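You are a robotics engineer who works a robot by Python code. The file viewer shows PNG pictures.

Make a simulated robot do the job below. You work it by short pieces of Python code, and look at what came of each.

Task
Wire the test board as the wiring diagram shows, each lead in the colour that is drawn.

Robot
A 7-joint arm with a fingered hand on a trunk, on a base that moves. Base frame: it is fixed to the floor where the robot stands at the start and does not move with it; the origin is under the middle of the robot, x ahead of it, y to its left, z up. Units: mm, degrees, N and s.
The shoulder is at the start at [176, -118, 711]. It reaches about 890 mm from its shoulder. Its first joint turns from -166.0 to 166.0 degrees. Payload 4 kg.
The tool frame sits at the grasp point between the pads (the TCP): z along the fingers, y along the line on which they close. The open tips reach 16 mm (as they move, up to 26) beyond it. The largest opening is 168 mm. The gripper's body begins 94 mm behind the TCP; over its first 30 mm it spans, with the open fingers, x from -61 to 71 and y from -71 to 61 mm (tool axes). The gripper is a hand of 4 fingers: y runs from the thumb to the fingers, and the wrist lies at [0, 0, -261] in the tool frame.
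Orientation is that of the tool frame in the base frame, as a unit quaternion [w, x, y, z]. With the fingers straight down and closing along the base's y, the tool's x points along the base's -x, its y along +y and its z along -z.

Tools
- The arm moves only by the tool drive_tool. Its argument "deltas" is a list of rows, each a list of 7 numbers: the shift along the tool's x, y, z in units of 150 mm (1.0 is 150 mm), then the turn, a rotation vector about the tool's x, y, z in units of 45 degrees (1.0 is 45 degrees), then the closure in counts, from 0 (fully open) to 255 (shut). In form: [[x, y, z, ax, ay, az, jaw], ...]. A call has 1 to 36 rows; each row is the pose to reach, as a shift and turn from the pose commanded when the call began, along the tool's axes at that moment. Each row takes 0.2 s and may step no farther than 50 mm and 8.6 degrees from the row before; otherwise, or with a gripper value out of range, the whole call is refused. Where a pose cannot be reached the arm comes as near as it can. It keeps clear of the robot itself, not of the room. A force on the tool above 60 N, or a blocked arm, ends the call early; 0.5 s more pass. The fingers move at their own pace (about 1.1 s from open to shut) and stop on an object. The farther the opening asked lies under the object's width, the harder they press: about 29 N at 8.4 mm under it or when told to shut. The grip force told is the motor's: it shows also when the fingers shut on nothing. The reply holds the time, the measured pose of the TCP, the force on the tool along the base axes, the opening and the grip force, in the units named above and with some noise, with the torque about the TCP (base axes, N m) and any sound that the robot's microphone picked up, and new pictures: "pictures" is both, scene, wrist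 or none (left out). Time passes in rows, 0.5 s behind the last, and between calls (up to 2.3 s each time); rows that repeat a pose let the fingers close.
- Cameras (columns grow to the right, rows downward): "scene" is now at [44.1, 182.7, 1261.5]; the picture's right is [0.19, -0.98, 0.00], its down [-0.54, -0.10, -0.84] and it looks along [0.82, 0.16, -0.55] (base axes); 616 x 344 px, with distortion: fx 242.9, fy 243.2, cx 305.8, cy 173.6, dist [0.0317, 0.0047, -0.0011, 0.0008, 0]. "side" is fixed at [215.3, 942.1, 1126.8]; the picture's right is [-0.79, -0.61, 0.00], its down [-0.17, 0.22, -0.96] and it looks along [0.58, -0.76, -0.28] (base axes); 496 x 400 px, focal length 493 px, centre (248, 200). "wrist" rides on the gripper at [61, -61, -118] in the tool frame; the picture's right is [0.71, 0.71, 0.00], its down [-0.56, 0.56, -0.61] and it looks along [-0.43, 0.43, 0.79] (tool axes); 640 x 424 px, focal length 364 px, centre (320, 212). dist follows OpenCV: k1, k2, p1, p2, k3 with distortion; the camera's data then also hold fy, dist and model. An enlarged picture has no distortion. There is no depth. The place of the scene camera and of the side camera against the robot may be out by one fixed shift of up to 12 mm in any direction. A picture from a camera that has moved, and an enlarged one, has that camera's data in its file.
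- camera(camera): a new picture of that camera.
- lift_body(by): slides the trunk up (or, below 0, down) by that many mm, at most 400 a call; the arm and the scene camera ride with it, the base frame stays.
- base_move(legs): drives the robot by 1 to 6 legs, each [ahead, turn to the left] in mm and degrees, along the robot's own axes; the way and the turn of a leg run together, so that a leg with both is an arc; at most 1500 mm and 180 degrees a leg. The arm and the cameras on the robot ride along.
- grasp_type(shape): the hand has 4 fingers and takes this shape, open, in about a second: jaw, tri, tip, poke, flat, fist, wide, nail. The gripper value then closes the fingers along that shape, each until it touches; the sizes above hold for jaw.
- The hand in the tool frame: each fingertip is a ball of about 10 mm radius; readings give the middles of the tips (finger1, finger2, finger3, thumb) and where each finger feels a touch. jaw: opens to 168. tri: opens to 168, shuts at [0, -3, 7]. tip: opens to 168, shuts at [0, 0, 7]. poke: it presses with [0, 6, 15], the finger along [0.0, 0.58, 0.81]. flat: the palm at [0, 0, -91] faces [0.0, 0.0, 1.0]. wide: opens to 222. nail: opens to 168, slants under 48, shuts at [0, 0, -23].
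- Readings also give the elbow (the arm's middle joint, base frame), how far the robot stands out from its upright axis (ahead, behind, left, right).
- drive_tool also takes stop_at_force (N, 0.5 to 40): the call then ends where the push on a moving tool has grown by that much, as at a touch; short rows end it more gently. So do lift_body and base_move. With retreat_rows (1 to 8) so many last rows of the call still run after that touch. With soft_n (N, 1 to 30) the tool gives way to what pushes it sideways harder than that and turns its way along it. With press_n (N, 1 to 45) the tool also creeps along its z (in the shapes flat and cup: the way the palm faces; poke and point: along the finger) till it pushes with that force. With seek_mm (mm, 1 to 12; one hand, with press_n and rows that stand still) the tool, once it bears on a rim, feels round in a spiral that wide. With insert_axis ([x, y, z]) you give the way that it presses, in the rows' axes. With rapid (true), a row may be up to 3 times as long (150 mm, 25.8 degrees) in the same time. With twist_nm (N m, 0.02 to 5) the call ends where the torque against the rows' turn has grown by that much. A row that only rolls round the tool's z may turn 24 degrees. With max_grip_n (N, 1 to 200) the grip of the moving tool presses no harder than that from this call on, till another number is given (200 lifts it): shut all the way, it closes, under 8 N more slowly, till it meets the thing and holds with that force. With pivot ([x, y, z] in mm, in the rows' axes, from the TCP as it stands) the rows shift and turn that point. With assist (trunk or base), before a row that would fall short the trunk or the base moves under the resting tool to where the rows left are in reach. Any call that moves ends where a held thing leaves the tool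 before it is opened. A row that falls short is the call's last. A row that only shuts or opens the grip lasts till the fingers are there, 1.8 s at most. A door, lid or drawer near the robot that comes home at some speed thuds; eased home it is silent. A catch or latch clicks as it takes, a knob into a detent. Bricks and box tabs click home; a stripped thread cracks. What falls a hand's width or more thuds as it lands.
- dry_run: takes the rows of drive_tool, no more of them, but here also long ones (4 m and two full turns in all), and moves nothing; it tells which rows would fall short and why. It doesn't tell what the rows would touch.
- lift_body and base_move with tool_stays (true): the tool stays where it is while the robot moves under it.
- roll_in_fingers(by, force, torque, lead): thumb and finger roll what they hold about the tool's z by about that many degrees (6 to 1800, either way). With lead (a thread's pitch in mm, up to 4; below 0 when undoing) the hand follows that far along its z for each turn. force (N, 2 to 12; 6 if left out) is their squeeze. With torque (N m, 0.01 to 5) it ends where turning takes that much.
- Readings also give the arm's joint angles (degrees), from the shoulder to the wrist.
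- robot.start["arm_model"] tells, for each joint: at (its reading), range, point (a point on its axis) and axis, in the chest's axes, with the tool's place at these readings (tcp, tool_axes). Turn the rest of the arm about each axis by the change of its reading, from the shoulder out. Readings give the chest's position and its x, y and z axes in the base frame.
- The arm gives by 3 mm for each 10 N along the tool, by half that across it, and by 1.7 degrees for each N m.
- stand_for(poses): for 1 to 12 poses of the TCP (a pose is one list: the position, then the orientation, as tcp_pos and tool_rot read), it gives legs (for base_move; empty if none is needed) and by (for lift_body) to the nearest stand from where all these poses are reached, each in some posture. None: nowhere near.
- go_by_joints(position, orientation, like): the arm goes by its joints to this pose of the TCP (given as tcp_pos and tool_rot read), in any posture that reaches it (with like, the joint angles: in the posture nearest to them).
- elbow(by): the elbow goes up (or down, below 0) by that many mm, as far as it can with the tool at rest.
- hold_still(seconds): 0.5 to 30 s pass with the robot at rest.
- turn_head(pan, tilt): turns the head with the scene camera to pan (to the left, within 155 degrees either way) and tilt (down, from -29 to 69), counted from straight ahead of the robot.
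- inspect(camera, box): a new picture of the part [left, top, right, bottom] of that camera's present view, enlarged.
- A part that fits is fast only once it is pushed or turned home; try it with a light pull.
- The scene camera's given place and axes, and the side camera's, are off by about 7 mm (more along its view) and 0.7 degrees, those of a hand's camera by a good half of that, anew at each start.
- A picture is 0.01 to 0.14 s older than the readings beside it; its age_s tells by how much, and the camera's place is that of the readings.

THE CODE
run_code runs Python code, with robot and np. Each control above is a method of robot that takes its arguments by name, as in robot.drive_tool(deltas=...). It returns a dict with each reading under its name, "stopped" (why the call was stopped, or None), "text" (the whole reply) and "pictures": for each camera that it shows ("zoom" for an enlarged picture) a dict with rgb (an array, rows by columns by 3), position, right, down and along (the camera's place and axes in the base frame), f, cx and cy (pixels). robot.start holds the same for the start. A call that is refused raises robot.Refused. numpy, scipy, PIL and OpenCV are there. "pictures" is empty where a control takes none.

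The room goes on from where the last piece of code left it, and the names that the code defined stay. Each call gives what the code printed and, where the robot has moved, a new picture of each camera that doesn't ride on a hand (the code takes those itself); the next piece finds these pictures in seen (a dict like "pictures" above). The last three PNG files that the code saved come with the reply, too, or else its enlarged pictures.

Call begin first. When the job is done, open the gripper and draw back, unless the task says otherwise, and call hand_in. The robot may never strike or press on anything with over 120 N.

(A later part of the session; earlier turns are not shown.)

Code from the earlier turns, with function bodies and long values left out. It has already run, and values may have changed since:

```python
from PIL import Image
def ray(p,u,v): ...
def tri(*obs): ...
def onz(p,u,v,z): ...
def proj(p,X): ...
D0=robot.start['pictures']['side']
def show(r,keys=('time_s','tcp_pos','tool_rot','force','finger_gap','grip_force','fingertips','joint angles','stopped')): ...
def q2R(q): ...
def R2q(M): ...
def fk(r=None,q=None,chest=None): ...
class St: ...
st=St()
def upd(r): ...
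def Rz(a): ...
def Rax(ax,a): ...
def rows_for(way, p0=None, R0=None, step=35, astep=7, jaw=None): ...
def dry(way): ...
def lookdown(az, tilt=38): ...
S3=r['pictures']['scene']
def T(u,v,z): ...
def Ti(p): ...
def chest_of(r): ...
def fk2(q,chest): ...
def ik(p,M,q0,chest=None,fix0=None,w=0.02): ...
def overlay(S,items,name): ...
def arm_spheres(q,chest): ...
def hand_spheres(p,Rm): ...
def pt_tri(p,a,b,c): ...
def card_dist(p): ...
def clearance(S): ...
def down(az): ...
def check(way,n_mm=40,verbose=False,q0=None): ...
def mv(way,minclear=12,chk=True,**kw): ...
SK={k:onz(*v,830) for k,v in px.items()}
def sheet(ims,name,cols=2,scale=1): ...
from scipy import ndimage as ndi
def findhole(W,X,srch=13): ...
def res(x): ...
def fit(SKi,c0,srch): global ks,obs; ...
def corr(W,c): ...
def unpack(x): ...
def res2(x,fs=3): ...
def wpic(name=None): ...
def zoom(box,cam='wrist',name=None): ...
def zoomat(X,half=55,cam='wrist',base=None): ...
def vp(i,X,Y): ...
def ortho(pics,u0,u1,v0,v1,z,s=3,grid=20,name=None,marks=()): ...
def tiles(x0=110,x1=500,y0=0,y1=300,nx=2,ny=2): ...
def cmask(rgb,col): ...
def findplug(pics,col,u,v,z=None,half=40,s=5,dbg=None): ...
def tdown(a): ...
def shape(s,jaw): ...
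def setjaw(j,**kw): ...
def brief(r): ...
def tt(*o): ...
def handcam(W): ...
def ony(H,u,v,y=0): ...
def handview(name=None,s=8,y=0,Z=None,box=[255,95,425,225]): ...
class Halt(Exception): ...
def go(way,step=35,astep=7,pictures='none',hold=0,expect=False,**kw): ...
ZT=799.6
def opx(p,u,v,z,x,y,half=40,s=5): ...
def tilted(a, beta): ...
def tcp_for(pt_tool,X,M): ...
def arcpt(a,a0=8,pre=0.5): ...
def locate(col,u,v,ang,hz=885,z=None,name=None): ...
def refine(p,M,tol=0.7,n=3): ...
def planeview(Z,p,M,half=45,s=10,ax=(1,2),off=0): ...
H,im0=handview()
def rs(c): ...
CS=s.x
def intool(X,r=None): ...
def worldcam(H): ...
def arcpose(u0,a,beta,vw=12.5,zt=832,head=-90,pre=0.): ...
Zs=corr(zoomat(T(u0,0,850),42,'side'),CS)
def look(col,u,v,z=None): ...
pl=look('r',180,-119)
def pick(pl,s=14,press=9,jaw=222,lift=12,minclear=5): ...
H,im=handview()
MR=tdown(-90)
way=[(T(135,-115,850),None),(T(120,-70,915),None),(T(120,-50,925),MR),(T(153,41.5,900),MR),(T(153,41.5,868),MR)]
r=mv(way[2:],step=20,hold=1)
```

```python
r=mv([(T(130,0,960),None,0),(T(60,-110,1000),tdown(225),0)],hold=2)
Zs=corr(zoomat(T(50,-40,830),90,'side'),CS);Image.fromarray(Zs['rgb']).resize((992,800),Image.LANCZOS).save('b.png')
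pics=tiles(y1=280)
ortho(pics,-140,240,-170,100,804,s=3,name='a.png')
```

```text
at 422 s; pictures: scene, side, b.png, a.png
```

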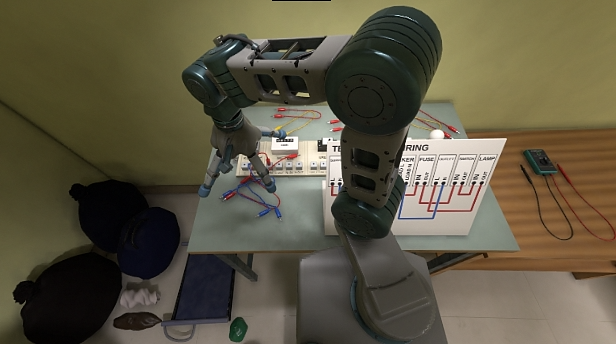

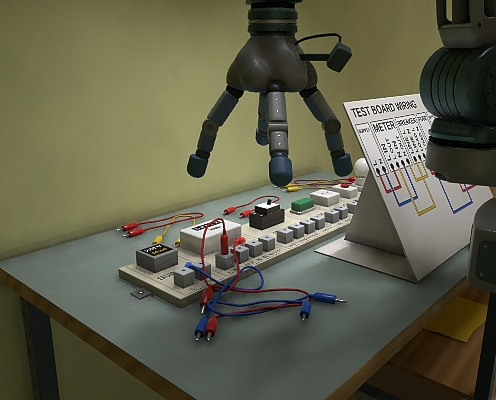

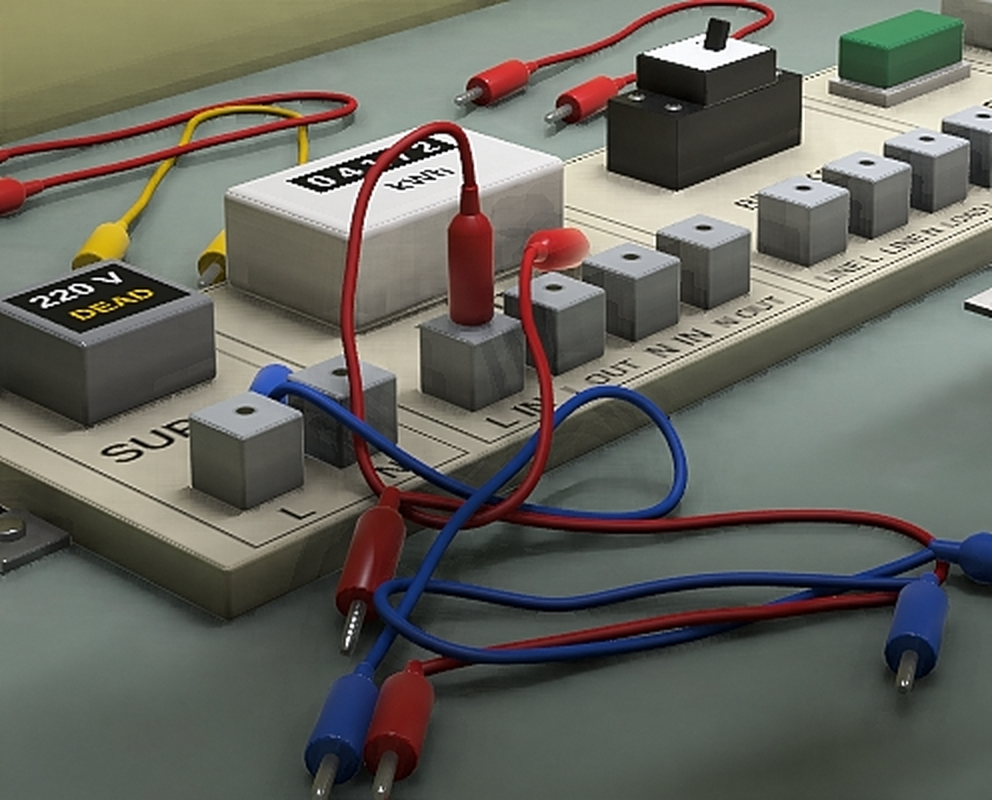

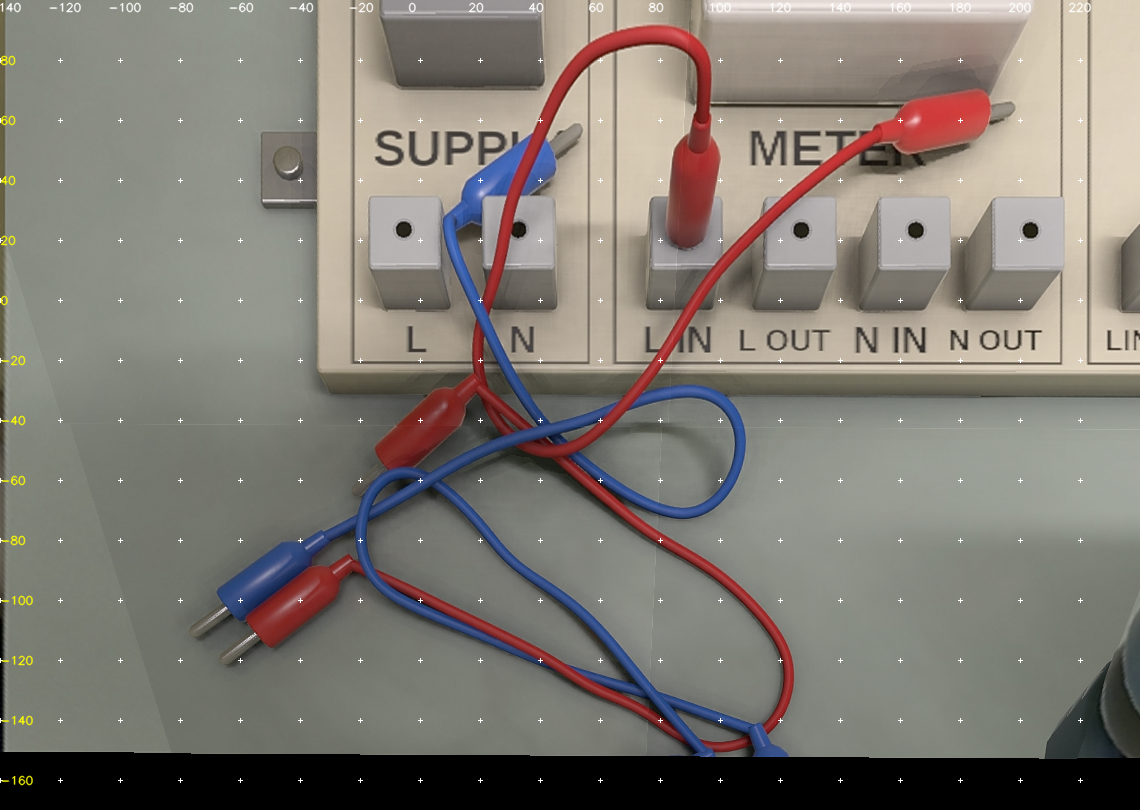

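```python
def depth_cands(p1,X,others,col,z0=795,z1=930):
    o=p1['position'];d=(X-o)/np.linalg.norm(X-o);zs=np.arange(z0,z1,0.5);P_=o+d*((zs-o[2])/d[2])[:,None];ok=np.ones(len(zs),bool)
    for p in others:
        m=cmask(p['rgb'],col);h,w=m.shape
        c=np.array([proj(p,x) for x in P_]);i=np.clip(c[:,1].astype(int),0,h-1);j=np.clip(c[:,0].astype(int),0,w-1)
        ok&=m[i,j]&(c[:,0]>0)&(c[:,0]<w)&(c[:,1]>0)&(c[:,1]<h)
    lab,n=ndi.label(ok);return [Ti(P_[lab==k].mean(0)).round(1).tolist() for k in range(1,n+1)]
W=pics[0]
for u,v in [(197,64),(188,62),(170,59),(153,56),(140,47),(127,36),(113,24),(100,10),(85,-12),(70,-33)]:
    print((u,v),depth_cands(W,T(u,v,804),[Zs],'r'))
for u,v in [(10,25),(20,-5),(33,-30),(70,-65),(106,-45),(85,-30),(20,-50)]:
    print('b',(u,v),depth_cands(W,T(u,v,804),[Zs],'b'))
```

```text
(197, 64) [[193.3, 57.4, 812.0], [191.6, 54.2, 815.8], [140.6, -38.1, 927.0]]
(188, 62) [[181.4, 49.2, 819.5], [134.6, -40.5, 928.5]]
(170, 59) [[171.3, 61.8, 800.5], [161.1, 39.5, 828.0], [123.5, -43.1, 929.5]]
(153, 56) [[143.9, 32.9, 832.8], [121.1, -25.4, 905.2]]
(140, 47) [[133.3, 28.0, 828.5], [130.1, 18.9, 840.2], [111.5, -33.9, 908.5], [110.8, -35.9, 911.0]]
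(127, 36) [[119.1, 10.5, 838.5], [116.7, 2.9, 848.8], [115.1, -2.2, 855.8], [101.3, -46.6, 915.8]]
(113, 24) [[106.8, 0.4, 837.8], [103.1, -13.4, 857.5]]
(100, 10) [[95.1, -12.4, 838.2], [91.4, -29.6, 864.5]]
(85, -12) [[82.2, -29.3, 833.8]]
(70, -33) [[70.3, -29.9, 798.0], [70.1, -32.0, 802.0], [69.0, -43.9, 825.2]]
b (10, 25) [[15.3, 0.4, 839.0]]
b (20, -5) [[23.2, -21.3, 831.0]]
b (33, -30) [[34.1, -37.9, 819.0]]
b (70, -65) [[70.0, -65.0, 804.0], [68.4, -80.1, 840.8]]
b (106, -45) [[103.6, -52.1, 819.0]]
b (85, -30) [[83.1, -40.7, 824.5], [82.7, -42.8, 828.5]]
b (20, -50) [[20.5, -51.8, 808.0], [22.7, -60.4, 826.8]]
at 422 s; pictures: none, as the robot has not moved
```

```python
M=tilted(227,8);Pc=T(79,-33,832.5);p=tcp_for([0,0,3.5],Pc,M)
r=mv([(p+[0,0,90],M,222),(p+[0,0,30],M,222)],hold=2,max_grip_n=200)
W=wpic('a.png')
r=go([(p,M)],step=5,stop_at_force=3,expect=True);brief(r)
H,im=handview();Zs=corr(zoomat(Pc,50,'side'),CS);sheet([im,Zs],'b.png',cols=2)
```

```text
t 426.3 tcp [ 77.4 -32.6 837. ] F [0.8, -0.3, -0.3] gap 21.4 grip 0.0 tips [-0.4, 19.4, 7.0] [0.1, -19.7, 6.6] touch None
at 426 s; pictures: scene, side, a.png, b.png
```

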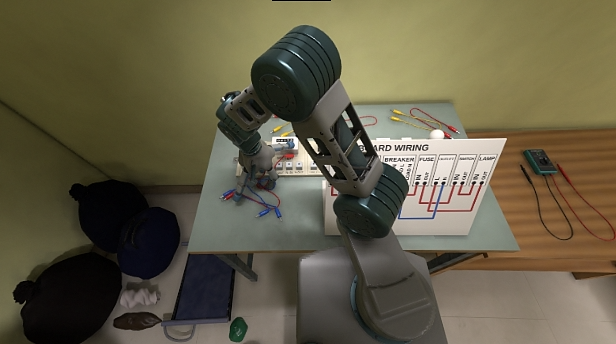

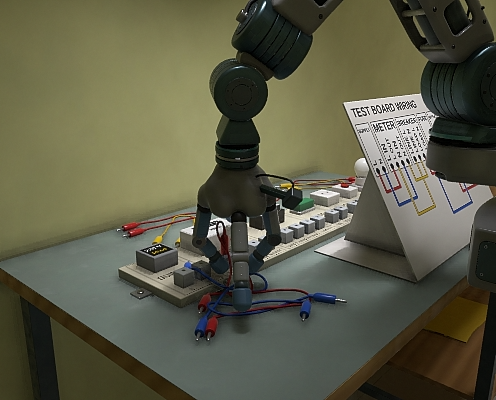

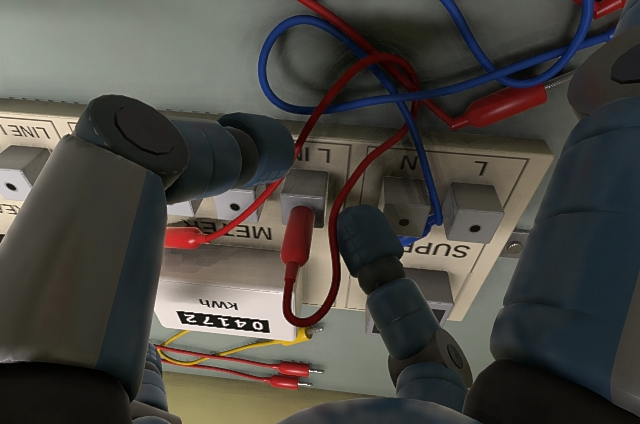

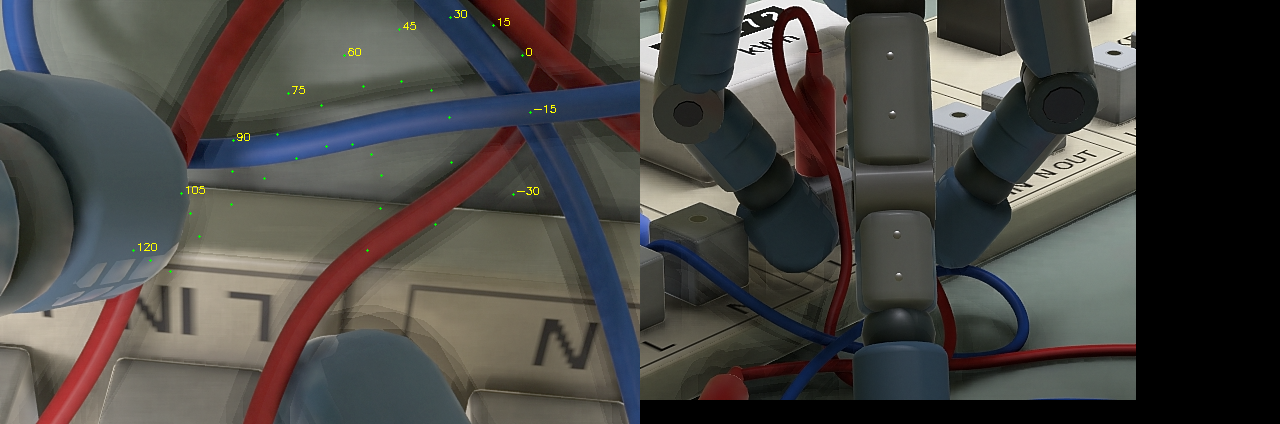

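```python
r=go([(st.p+[0,0,60],None)],step=6,stop_at_force=3)
r=mv([(T(70,-70,960),tdown(225),0)],hold=2)
Zs=corr(zoomat(T(70,-20,840),70,'side'),CS);Image.fromarray(Zs['rgb']).resize((992,800),Image.LANCZOS).save('b.png')
pics=tiles(y1=280);W=pics[0]
ortho(pics,-80,220,-110,100,830,s=4,name='a.png')
```

```text
at 431 s; pictures: scene, side, b.png, a.png
```

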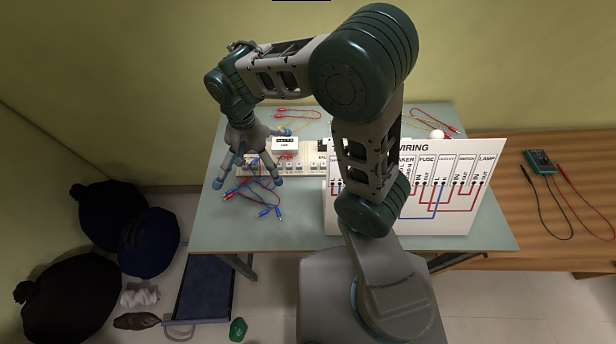

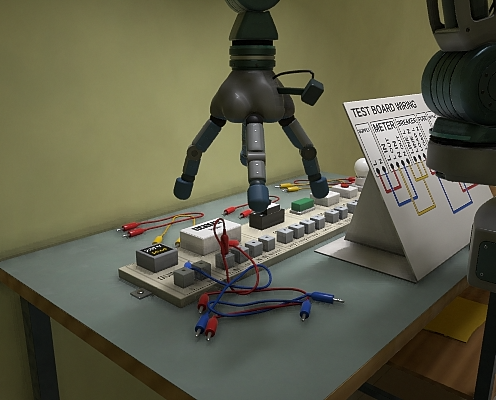

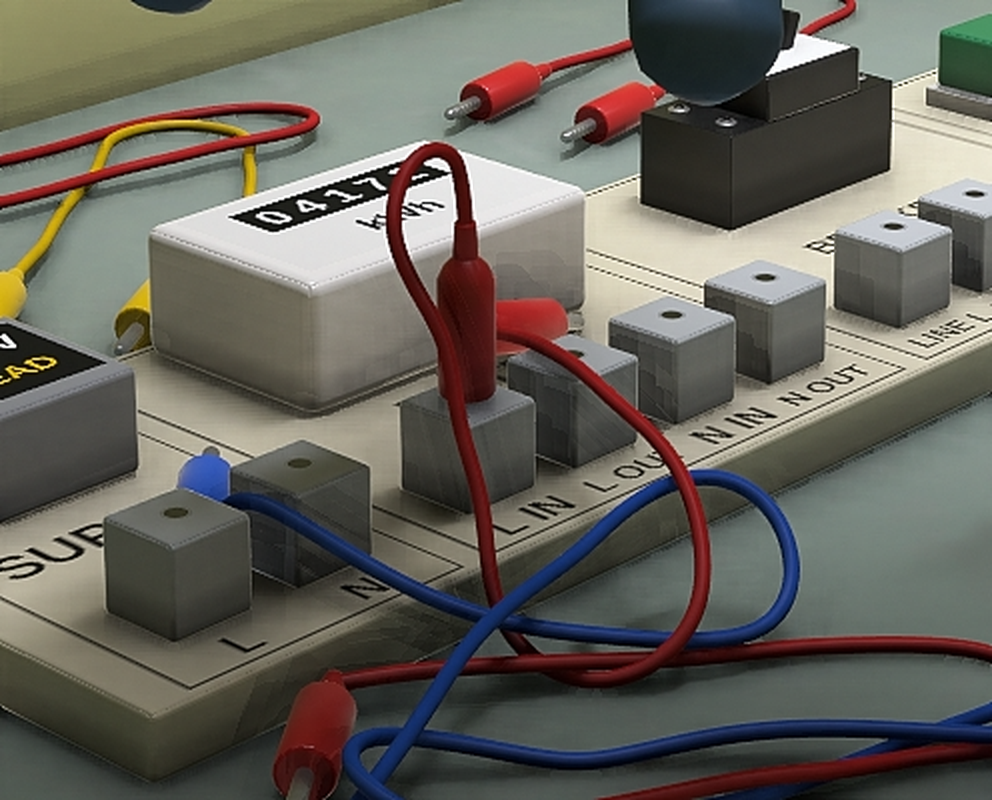

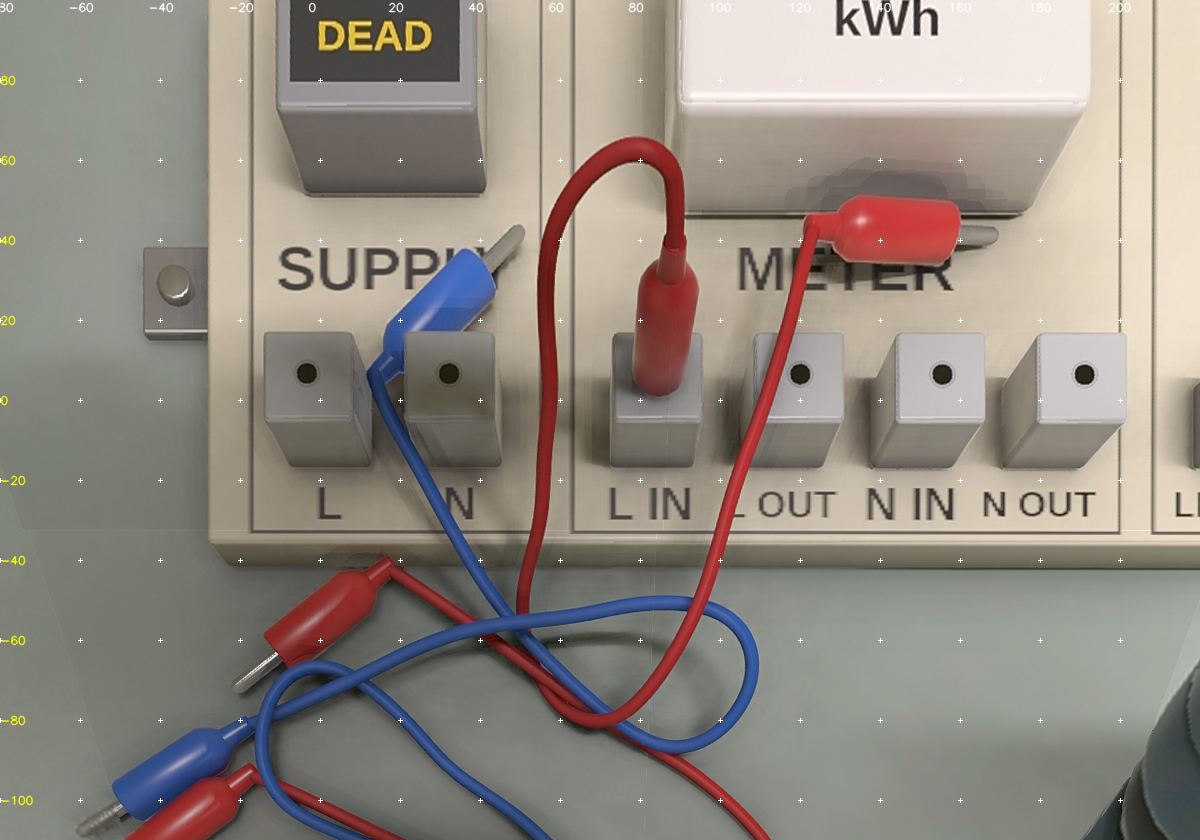

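```python
for u,v in [(113,0),(107,-15),(103,-27),(99,-40),(94,-52)]: print((u,v),depth_cands(W,T(u,v,830),[Zs],'r',810,870))
c=np.array(depth_cands(W,T(102,-30,830),[Zs],'r',825,850)[0]);print(c)
M=tilted(257,12);Pc=T(*c);p=tcp_for([0,0,3],Pc,M)
r=mv([(T(100,-60,960),M,222),(p+[0,0,100],M),(p+[0,0,25],M)],hold=1,max_grip_n=200);refine(p+[0,0,25],M,1,1)
r=go([(p,M)],step=5,stop_at_force=3,expect=True);brief(r)
H,im=handview();Zs=corr(zoomat(Pc,50,'side'),CS);sheet([im,Zs],'b.png',cols=2)
```

```text
(113, 0) [[111.0, -6.3, 840.2]]
(107, -15) [[105.3, -20.5, 840.0]]
(103, -27) [[101.7, -31.3, 838.5]]
(99, -40) [[98.1, -43.2, 837.0]]
(94, -52) [[93.5, -53.6, 834.0]]
[100.8 -34.1 838.2]
t 435.7 tcp [102.3 -34.6 842.8] F [-0.1, -0.8, 0.7] gap 22.0 grip 0.0 tips [0.0, 20.1, 7.0] [0.6, -19.9, 7.5] touch None
at 436 s; pictures: scene, side, b.png
```

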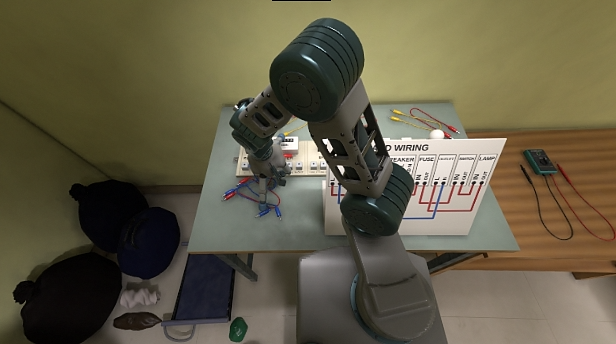

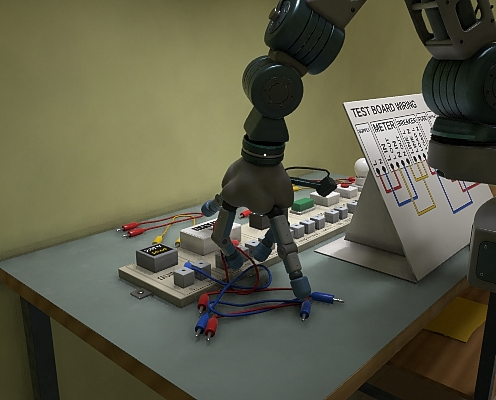

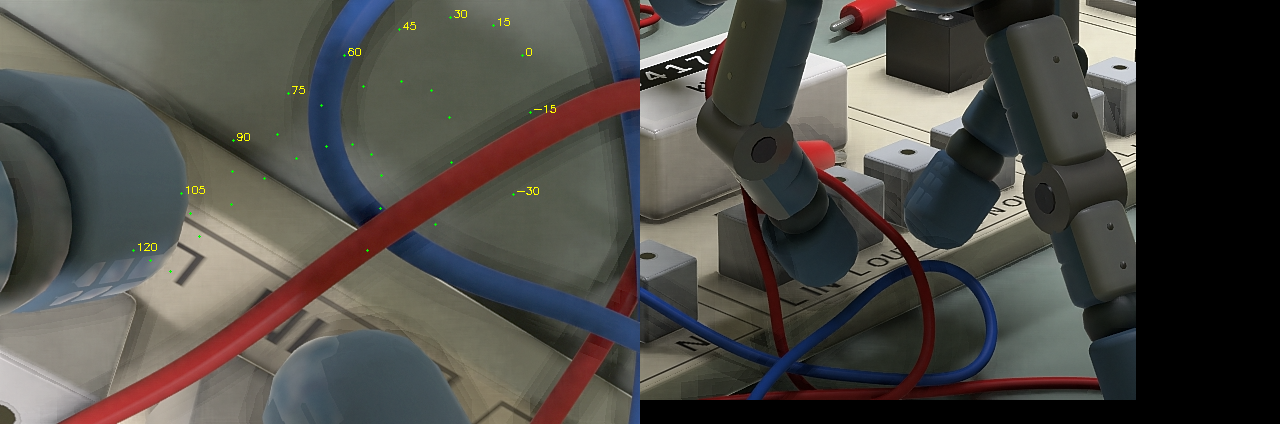

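```python
r=setjaw(255,max_grip_n=5,n=6);brief(r)
H,im=handview()
r=go([(T(115,-5,900),tdown(257)),(T(125,15,960),None),(T(110,15,1010),None)],step=12,stop_at_force=3,hold=3);brief(r)
W=wpic();Zs=corr(zoomat(T(100,0,900),110,'side'),CS);sheet([im,W,Zs],'b.png',cols=3)
```

```text
t 438.0 tcp [102.3 -34.5 842.8] F [0.03, 0.04, 0.22] gap 0.0 grip 4.9 tips [0.2, 9.4, 9.1] [0.9, -7.3, 8.7] touch None 
t 446.1 tcp [ 109.5   14.2 1008.8] F [-0.18, 0.16, -0.01] gap 0.0 grip 4.8 tips [0.2, 9.4, 9.1] [0.9, -7.3, 8.7] touch None
at 446 s; pictures: scene, side, b.png
```

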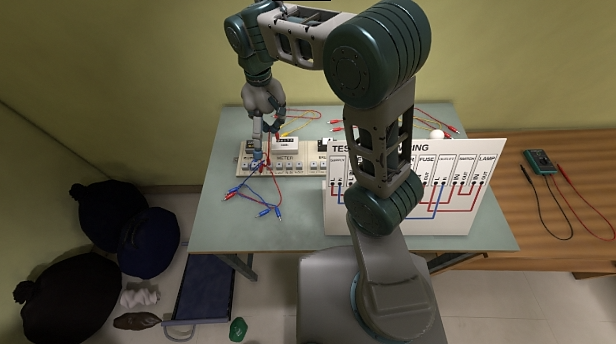

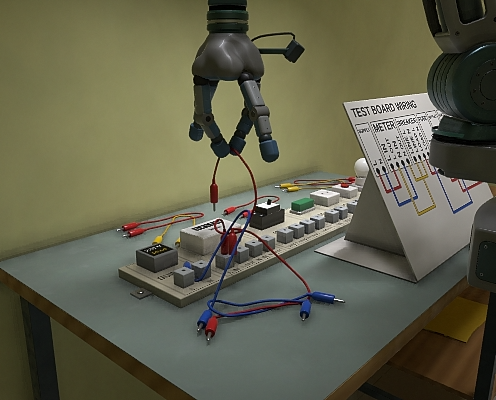

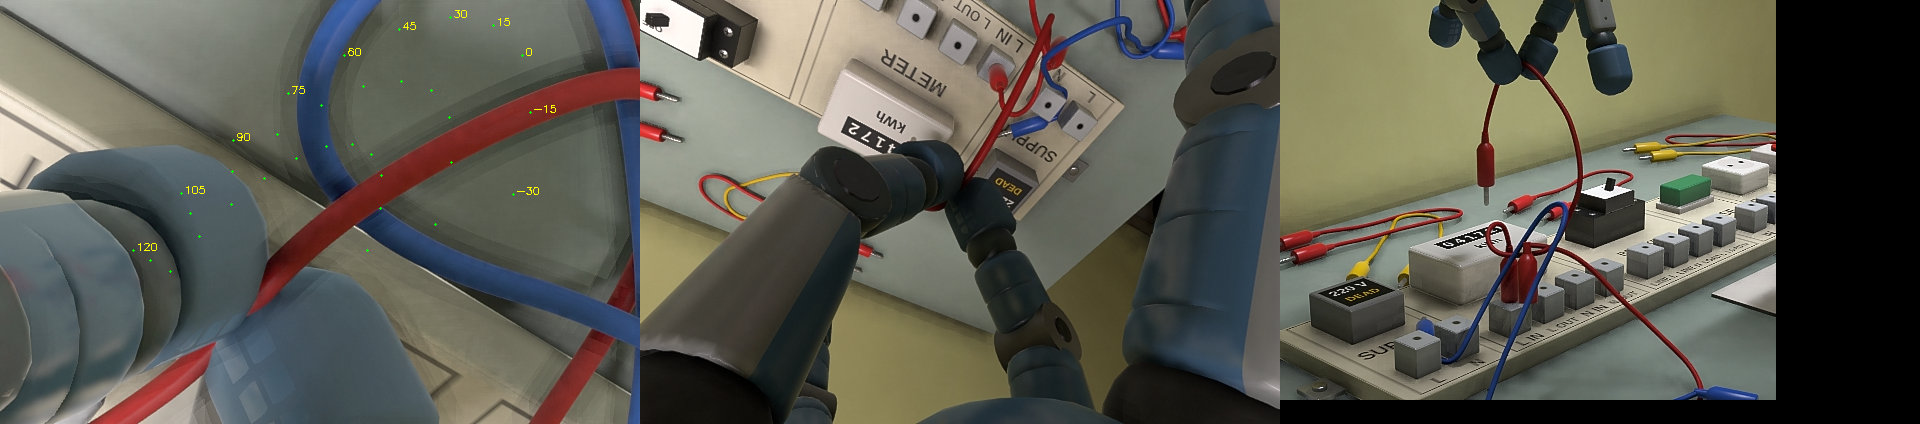

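```python
Za=corr(zoomat(T(90,30,910),42,'side'),CS);Zb=zoomat(T(90,20,900),52,'scene');Zc=zoom([240,80,400,190])
sheet([Za,Zb,Zc],'b.png',cols=3)
```

```text
at 446 s; pictures: b.png
```

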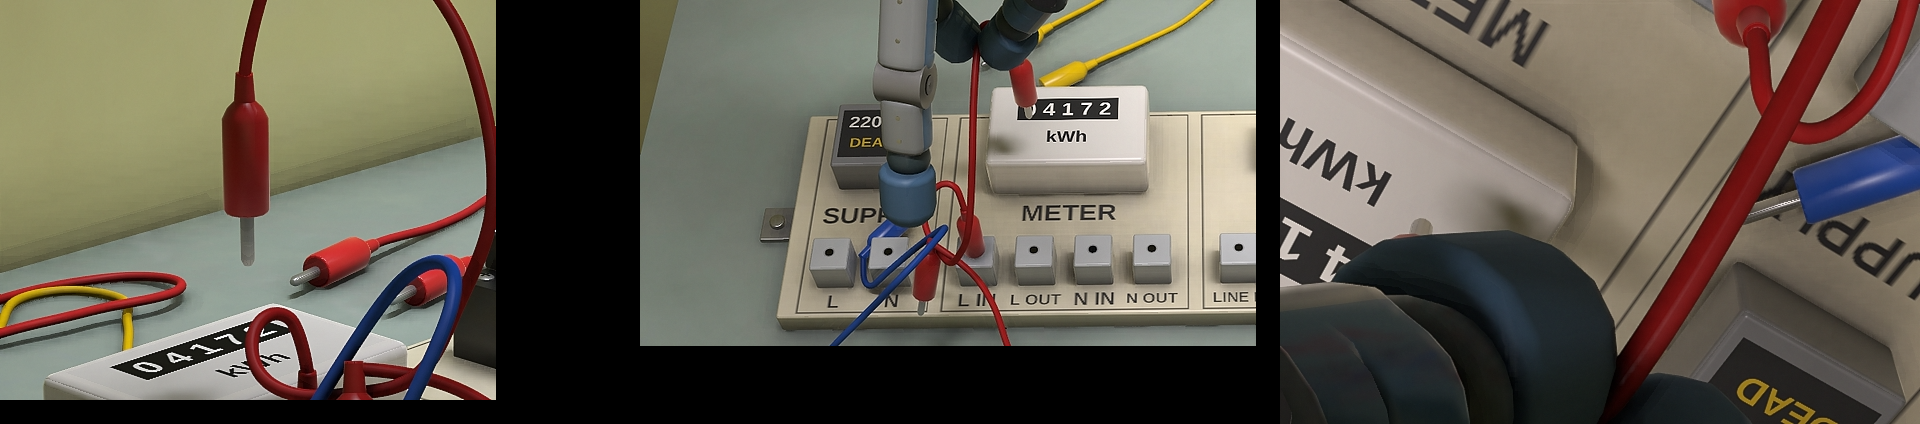

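```python
a,e=tri((Za,248,260),(Zc,141,226));print(Ti(a),e,intool(a))
off=a-st.p
r=mv([(SK['SL']+[0,0,50]-off,None),(SK['SL']+[0,0,12]-off,None)],step=12,hold=5,stop_at_force=3);brief(r)
Za=corr(zoomat(T(10,0,860),42,'side'),CS);Zb=zoomat(T(30,0,850),52,'scene');Zc=zoom([240,80,400,190])
sheet([Za,Zb,Zc],'b.png',cols=3)
```

```text
[118.8  56.6 889.1] [0.1, 0.1] [-43.3   1.7 119.7]
t 454.1 tcp [ -8.4 -41.5 969.2] F [0.0, 0.22, -0.27] gap 0.0 grip 5.6 tips [0.2, 9.4, 9.1] [0.9, -7.3, 8.7] touch None
at 454 s; pictures: scene, side, b.png
```

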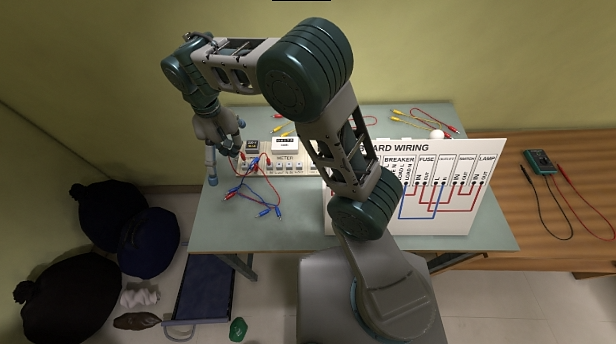

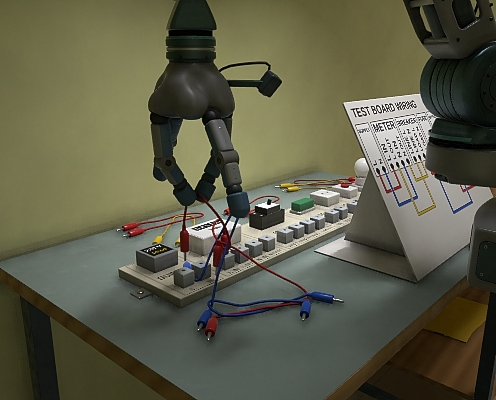

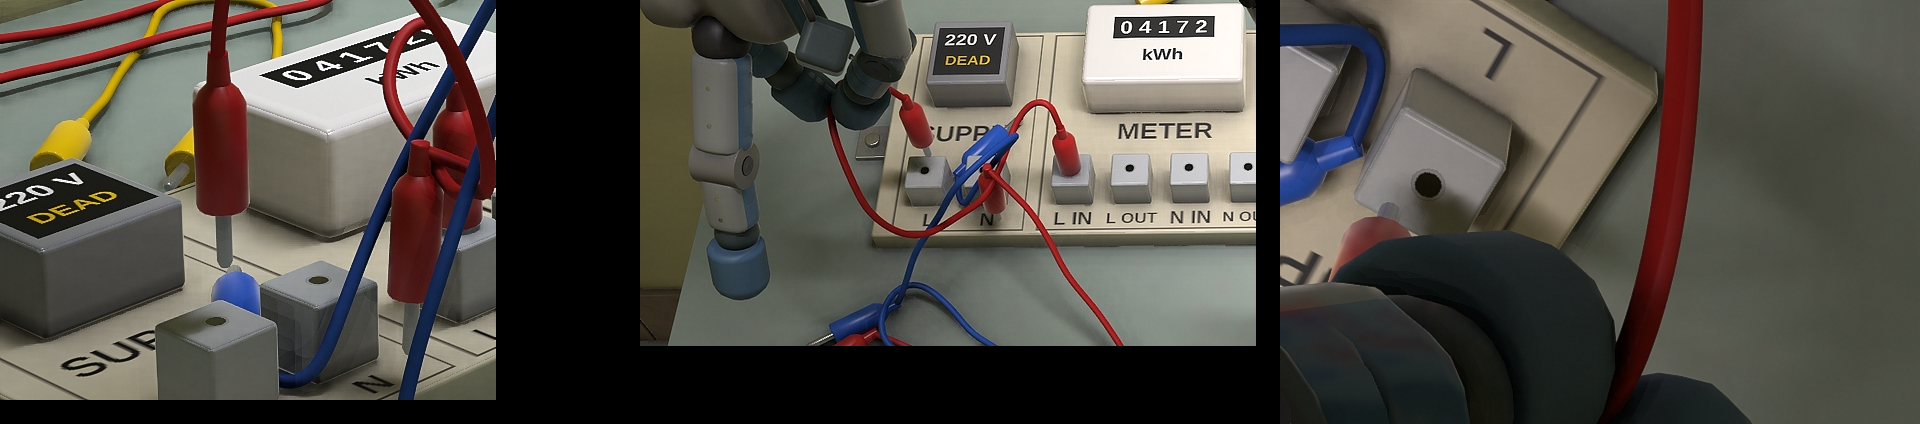

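```python
a,e=tri((Za,225,260),(Zc,110,211));h,e2=tri((Za,216,322),(Zc,148,185));print(Ti(a),e,Ti(h),e2)
r=go([(st.p+(h-a)*[1,1,0],None),(st.p+(h-a)+[0,0,5],None)],step=3,hold=6);brief(r)
def trio(X,wbox=[240,90,346,160]):
    Za=corr(zoomat(X,42,'side'),CS);Zc=zoom(wbox);return Za,Zc
Za,Zc=trio(T(0,0,850));upd(robot.hold_still(seconds=0.5));Za2,Zc2=trio(T(0,0,850))
sheet([Za,Zc,Zc2],'b.png',cols=3)
```

```text
[  5.7   1.5 851.8] [0.1, 0.1] [  0.6  -0.1 837.7] [0.1, 0.1]
t 456.7 tcp [-13.3 -42.7 960.3] F [-0.03, 0.01, -0.45] gap 0.0 grip 5.2 tips [0.2, 9.4, 9.1] [0.9, -7.3, 8.7] touch None
at 457 s; pictures: scene, side, b.png
```

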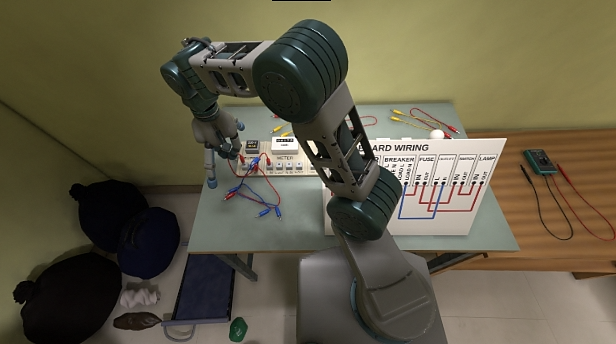

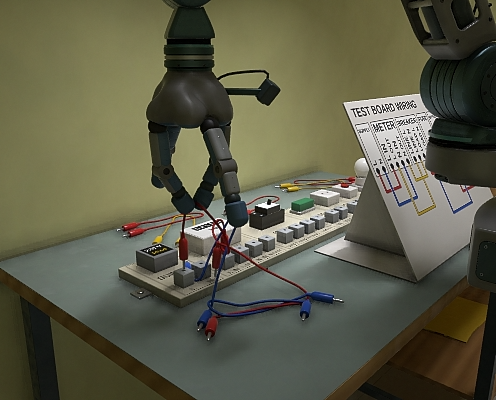

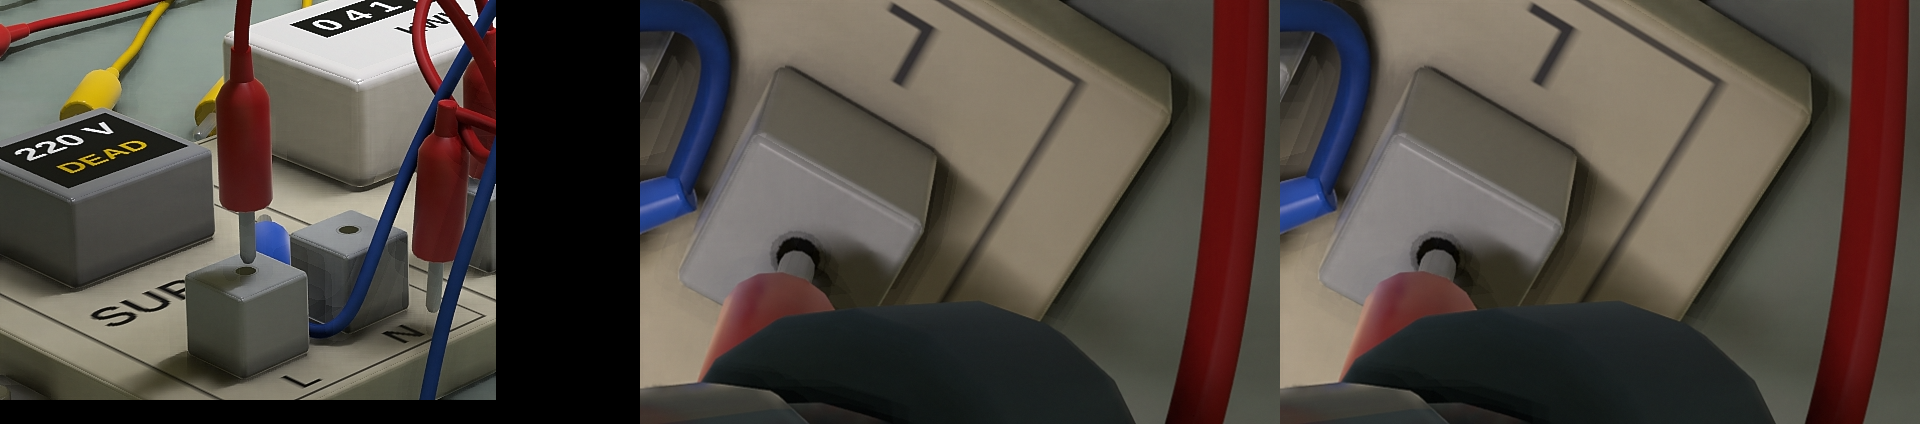

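```python
r=go([(st.p+[0,0,-9],None)],step=1.5,hold=2);Za,Zc=trio(T(0,0,850))
r=go([(st.p+[0,0,-10],None)],step=1.5,hold=2);Za2,Zc2=trio(T(0,0,850))
sheet([Za,Za2,Zc2],'b.png',cols=3)
```

```text
at 462 s; pictures: scene, side, b.png
```

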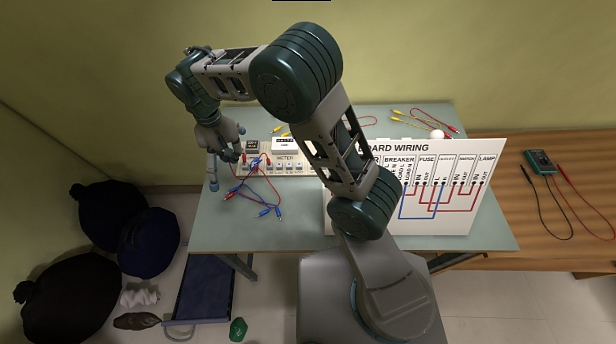

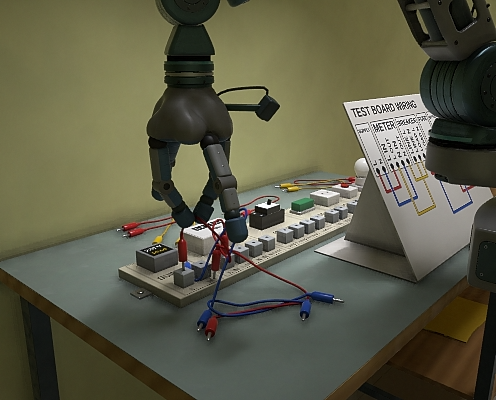

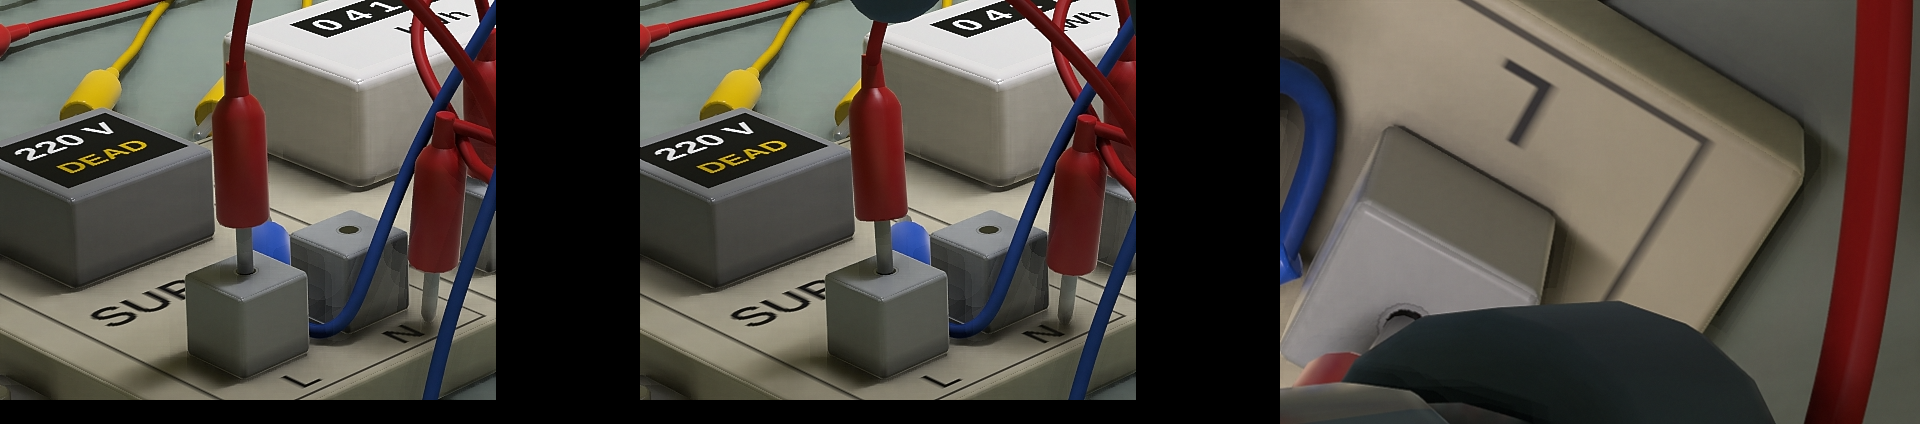

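```python
r=go([(st.p+[0,0,45],None),(T(-30,-42,990),None)],step=10,hold=3,stop_at_force=3)
Za=corr(zoomat(T(40,-40,880),80,'side'),CS);Zb=zoomat(T(40,-40,850),52,'scene');W=wpic()
Image.fromarray(Za['rgb']).resize((992,800),Image.LANCZOS).save('a.png');Image.fromarray(Zb['rgb']).resize((1232,692),Image.LANCZOS).save('b.png');Zc=zoom([250,0,520,180],name='c.png')
```

```text
at 468 s; pictures: scene, side, a.png, b.png, c.png
```

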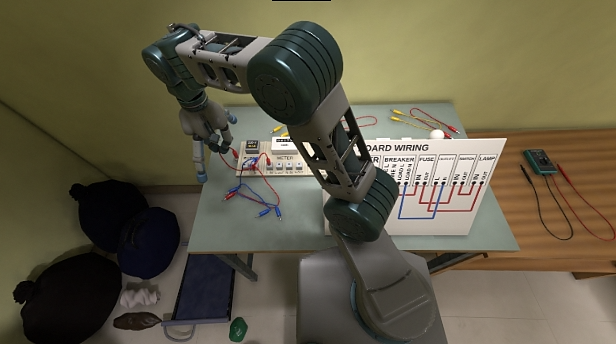

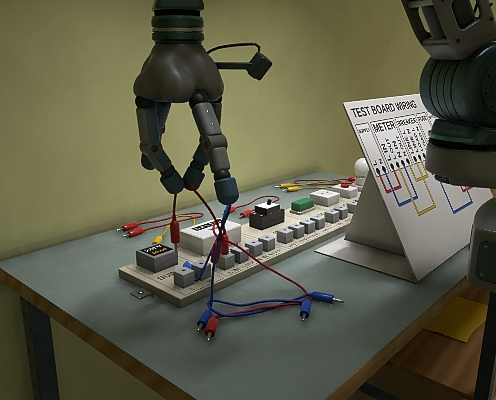

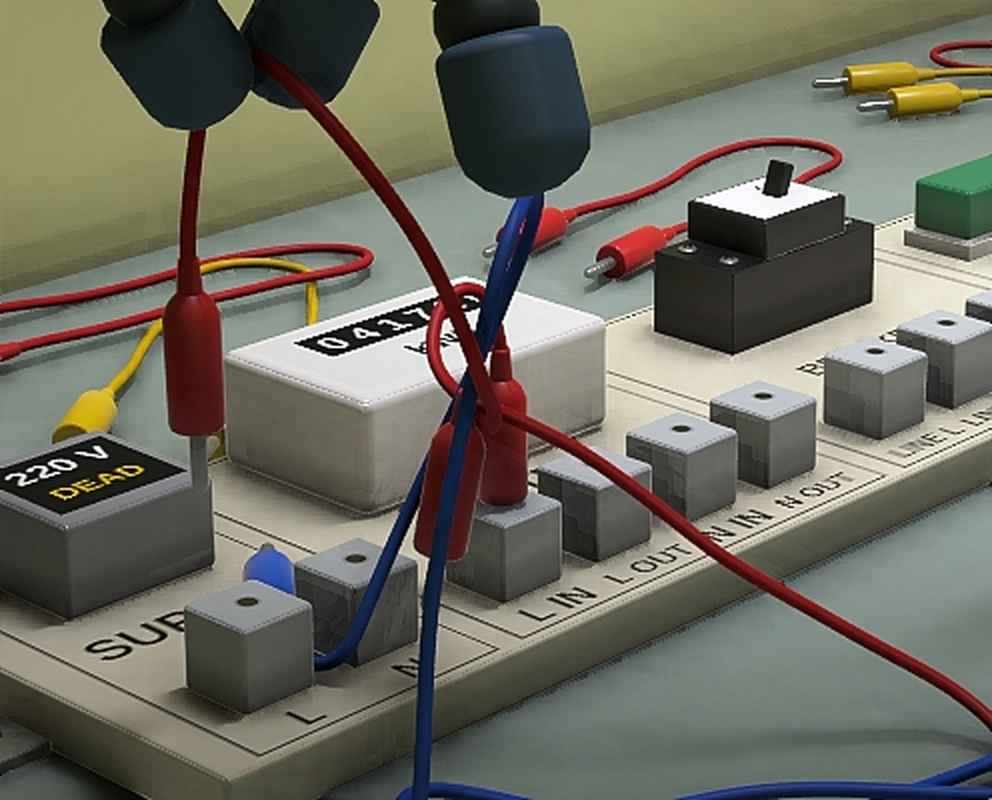

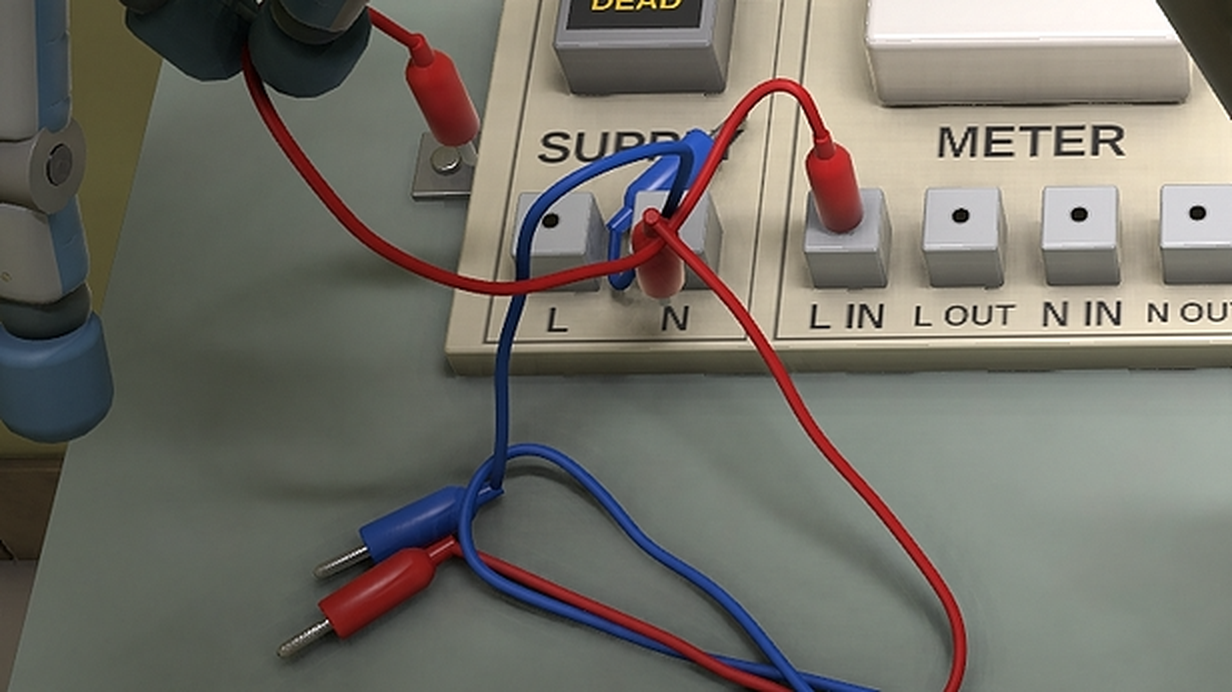

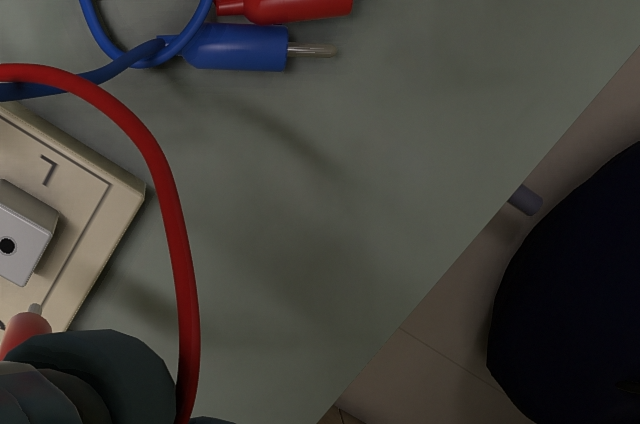

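```python
r=mv([(T(-108,18,975),None),(T(-109,18,922),None)],step=10,hold=2,stop_at_force=3)
r=mv([(T(-103,2,908),None),(T(-92,-20,880),None),(T(-78,-42,848),None)],step=6,hold=1,stop_at_force=3)
r=setjaw(200,max_grip_n=200)
r=go([(st.p+[0,0,90],None)],step=10,stop_at_force=3)
r=mv([(T(20,-130,1010),tdown(225),0)],hold=2)
Zs=corr(zoomat(T(20,-60,830),100,'side'),CS);Image.fromarray(Zs['rgb']).resize((992,800),Image.LANCZOS).save('b.png')
pics=tiles(y1=280);W=pics[0]
ortho(pics,-150,220,-200,100,806,s=3,name='a.png')
```

```text
at 486 s; pictures: scene, side, b.png, a.png
```

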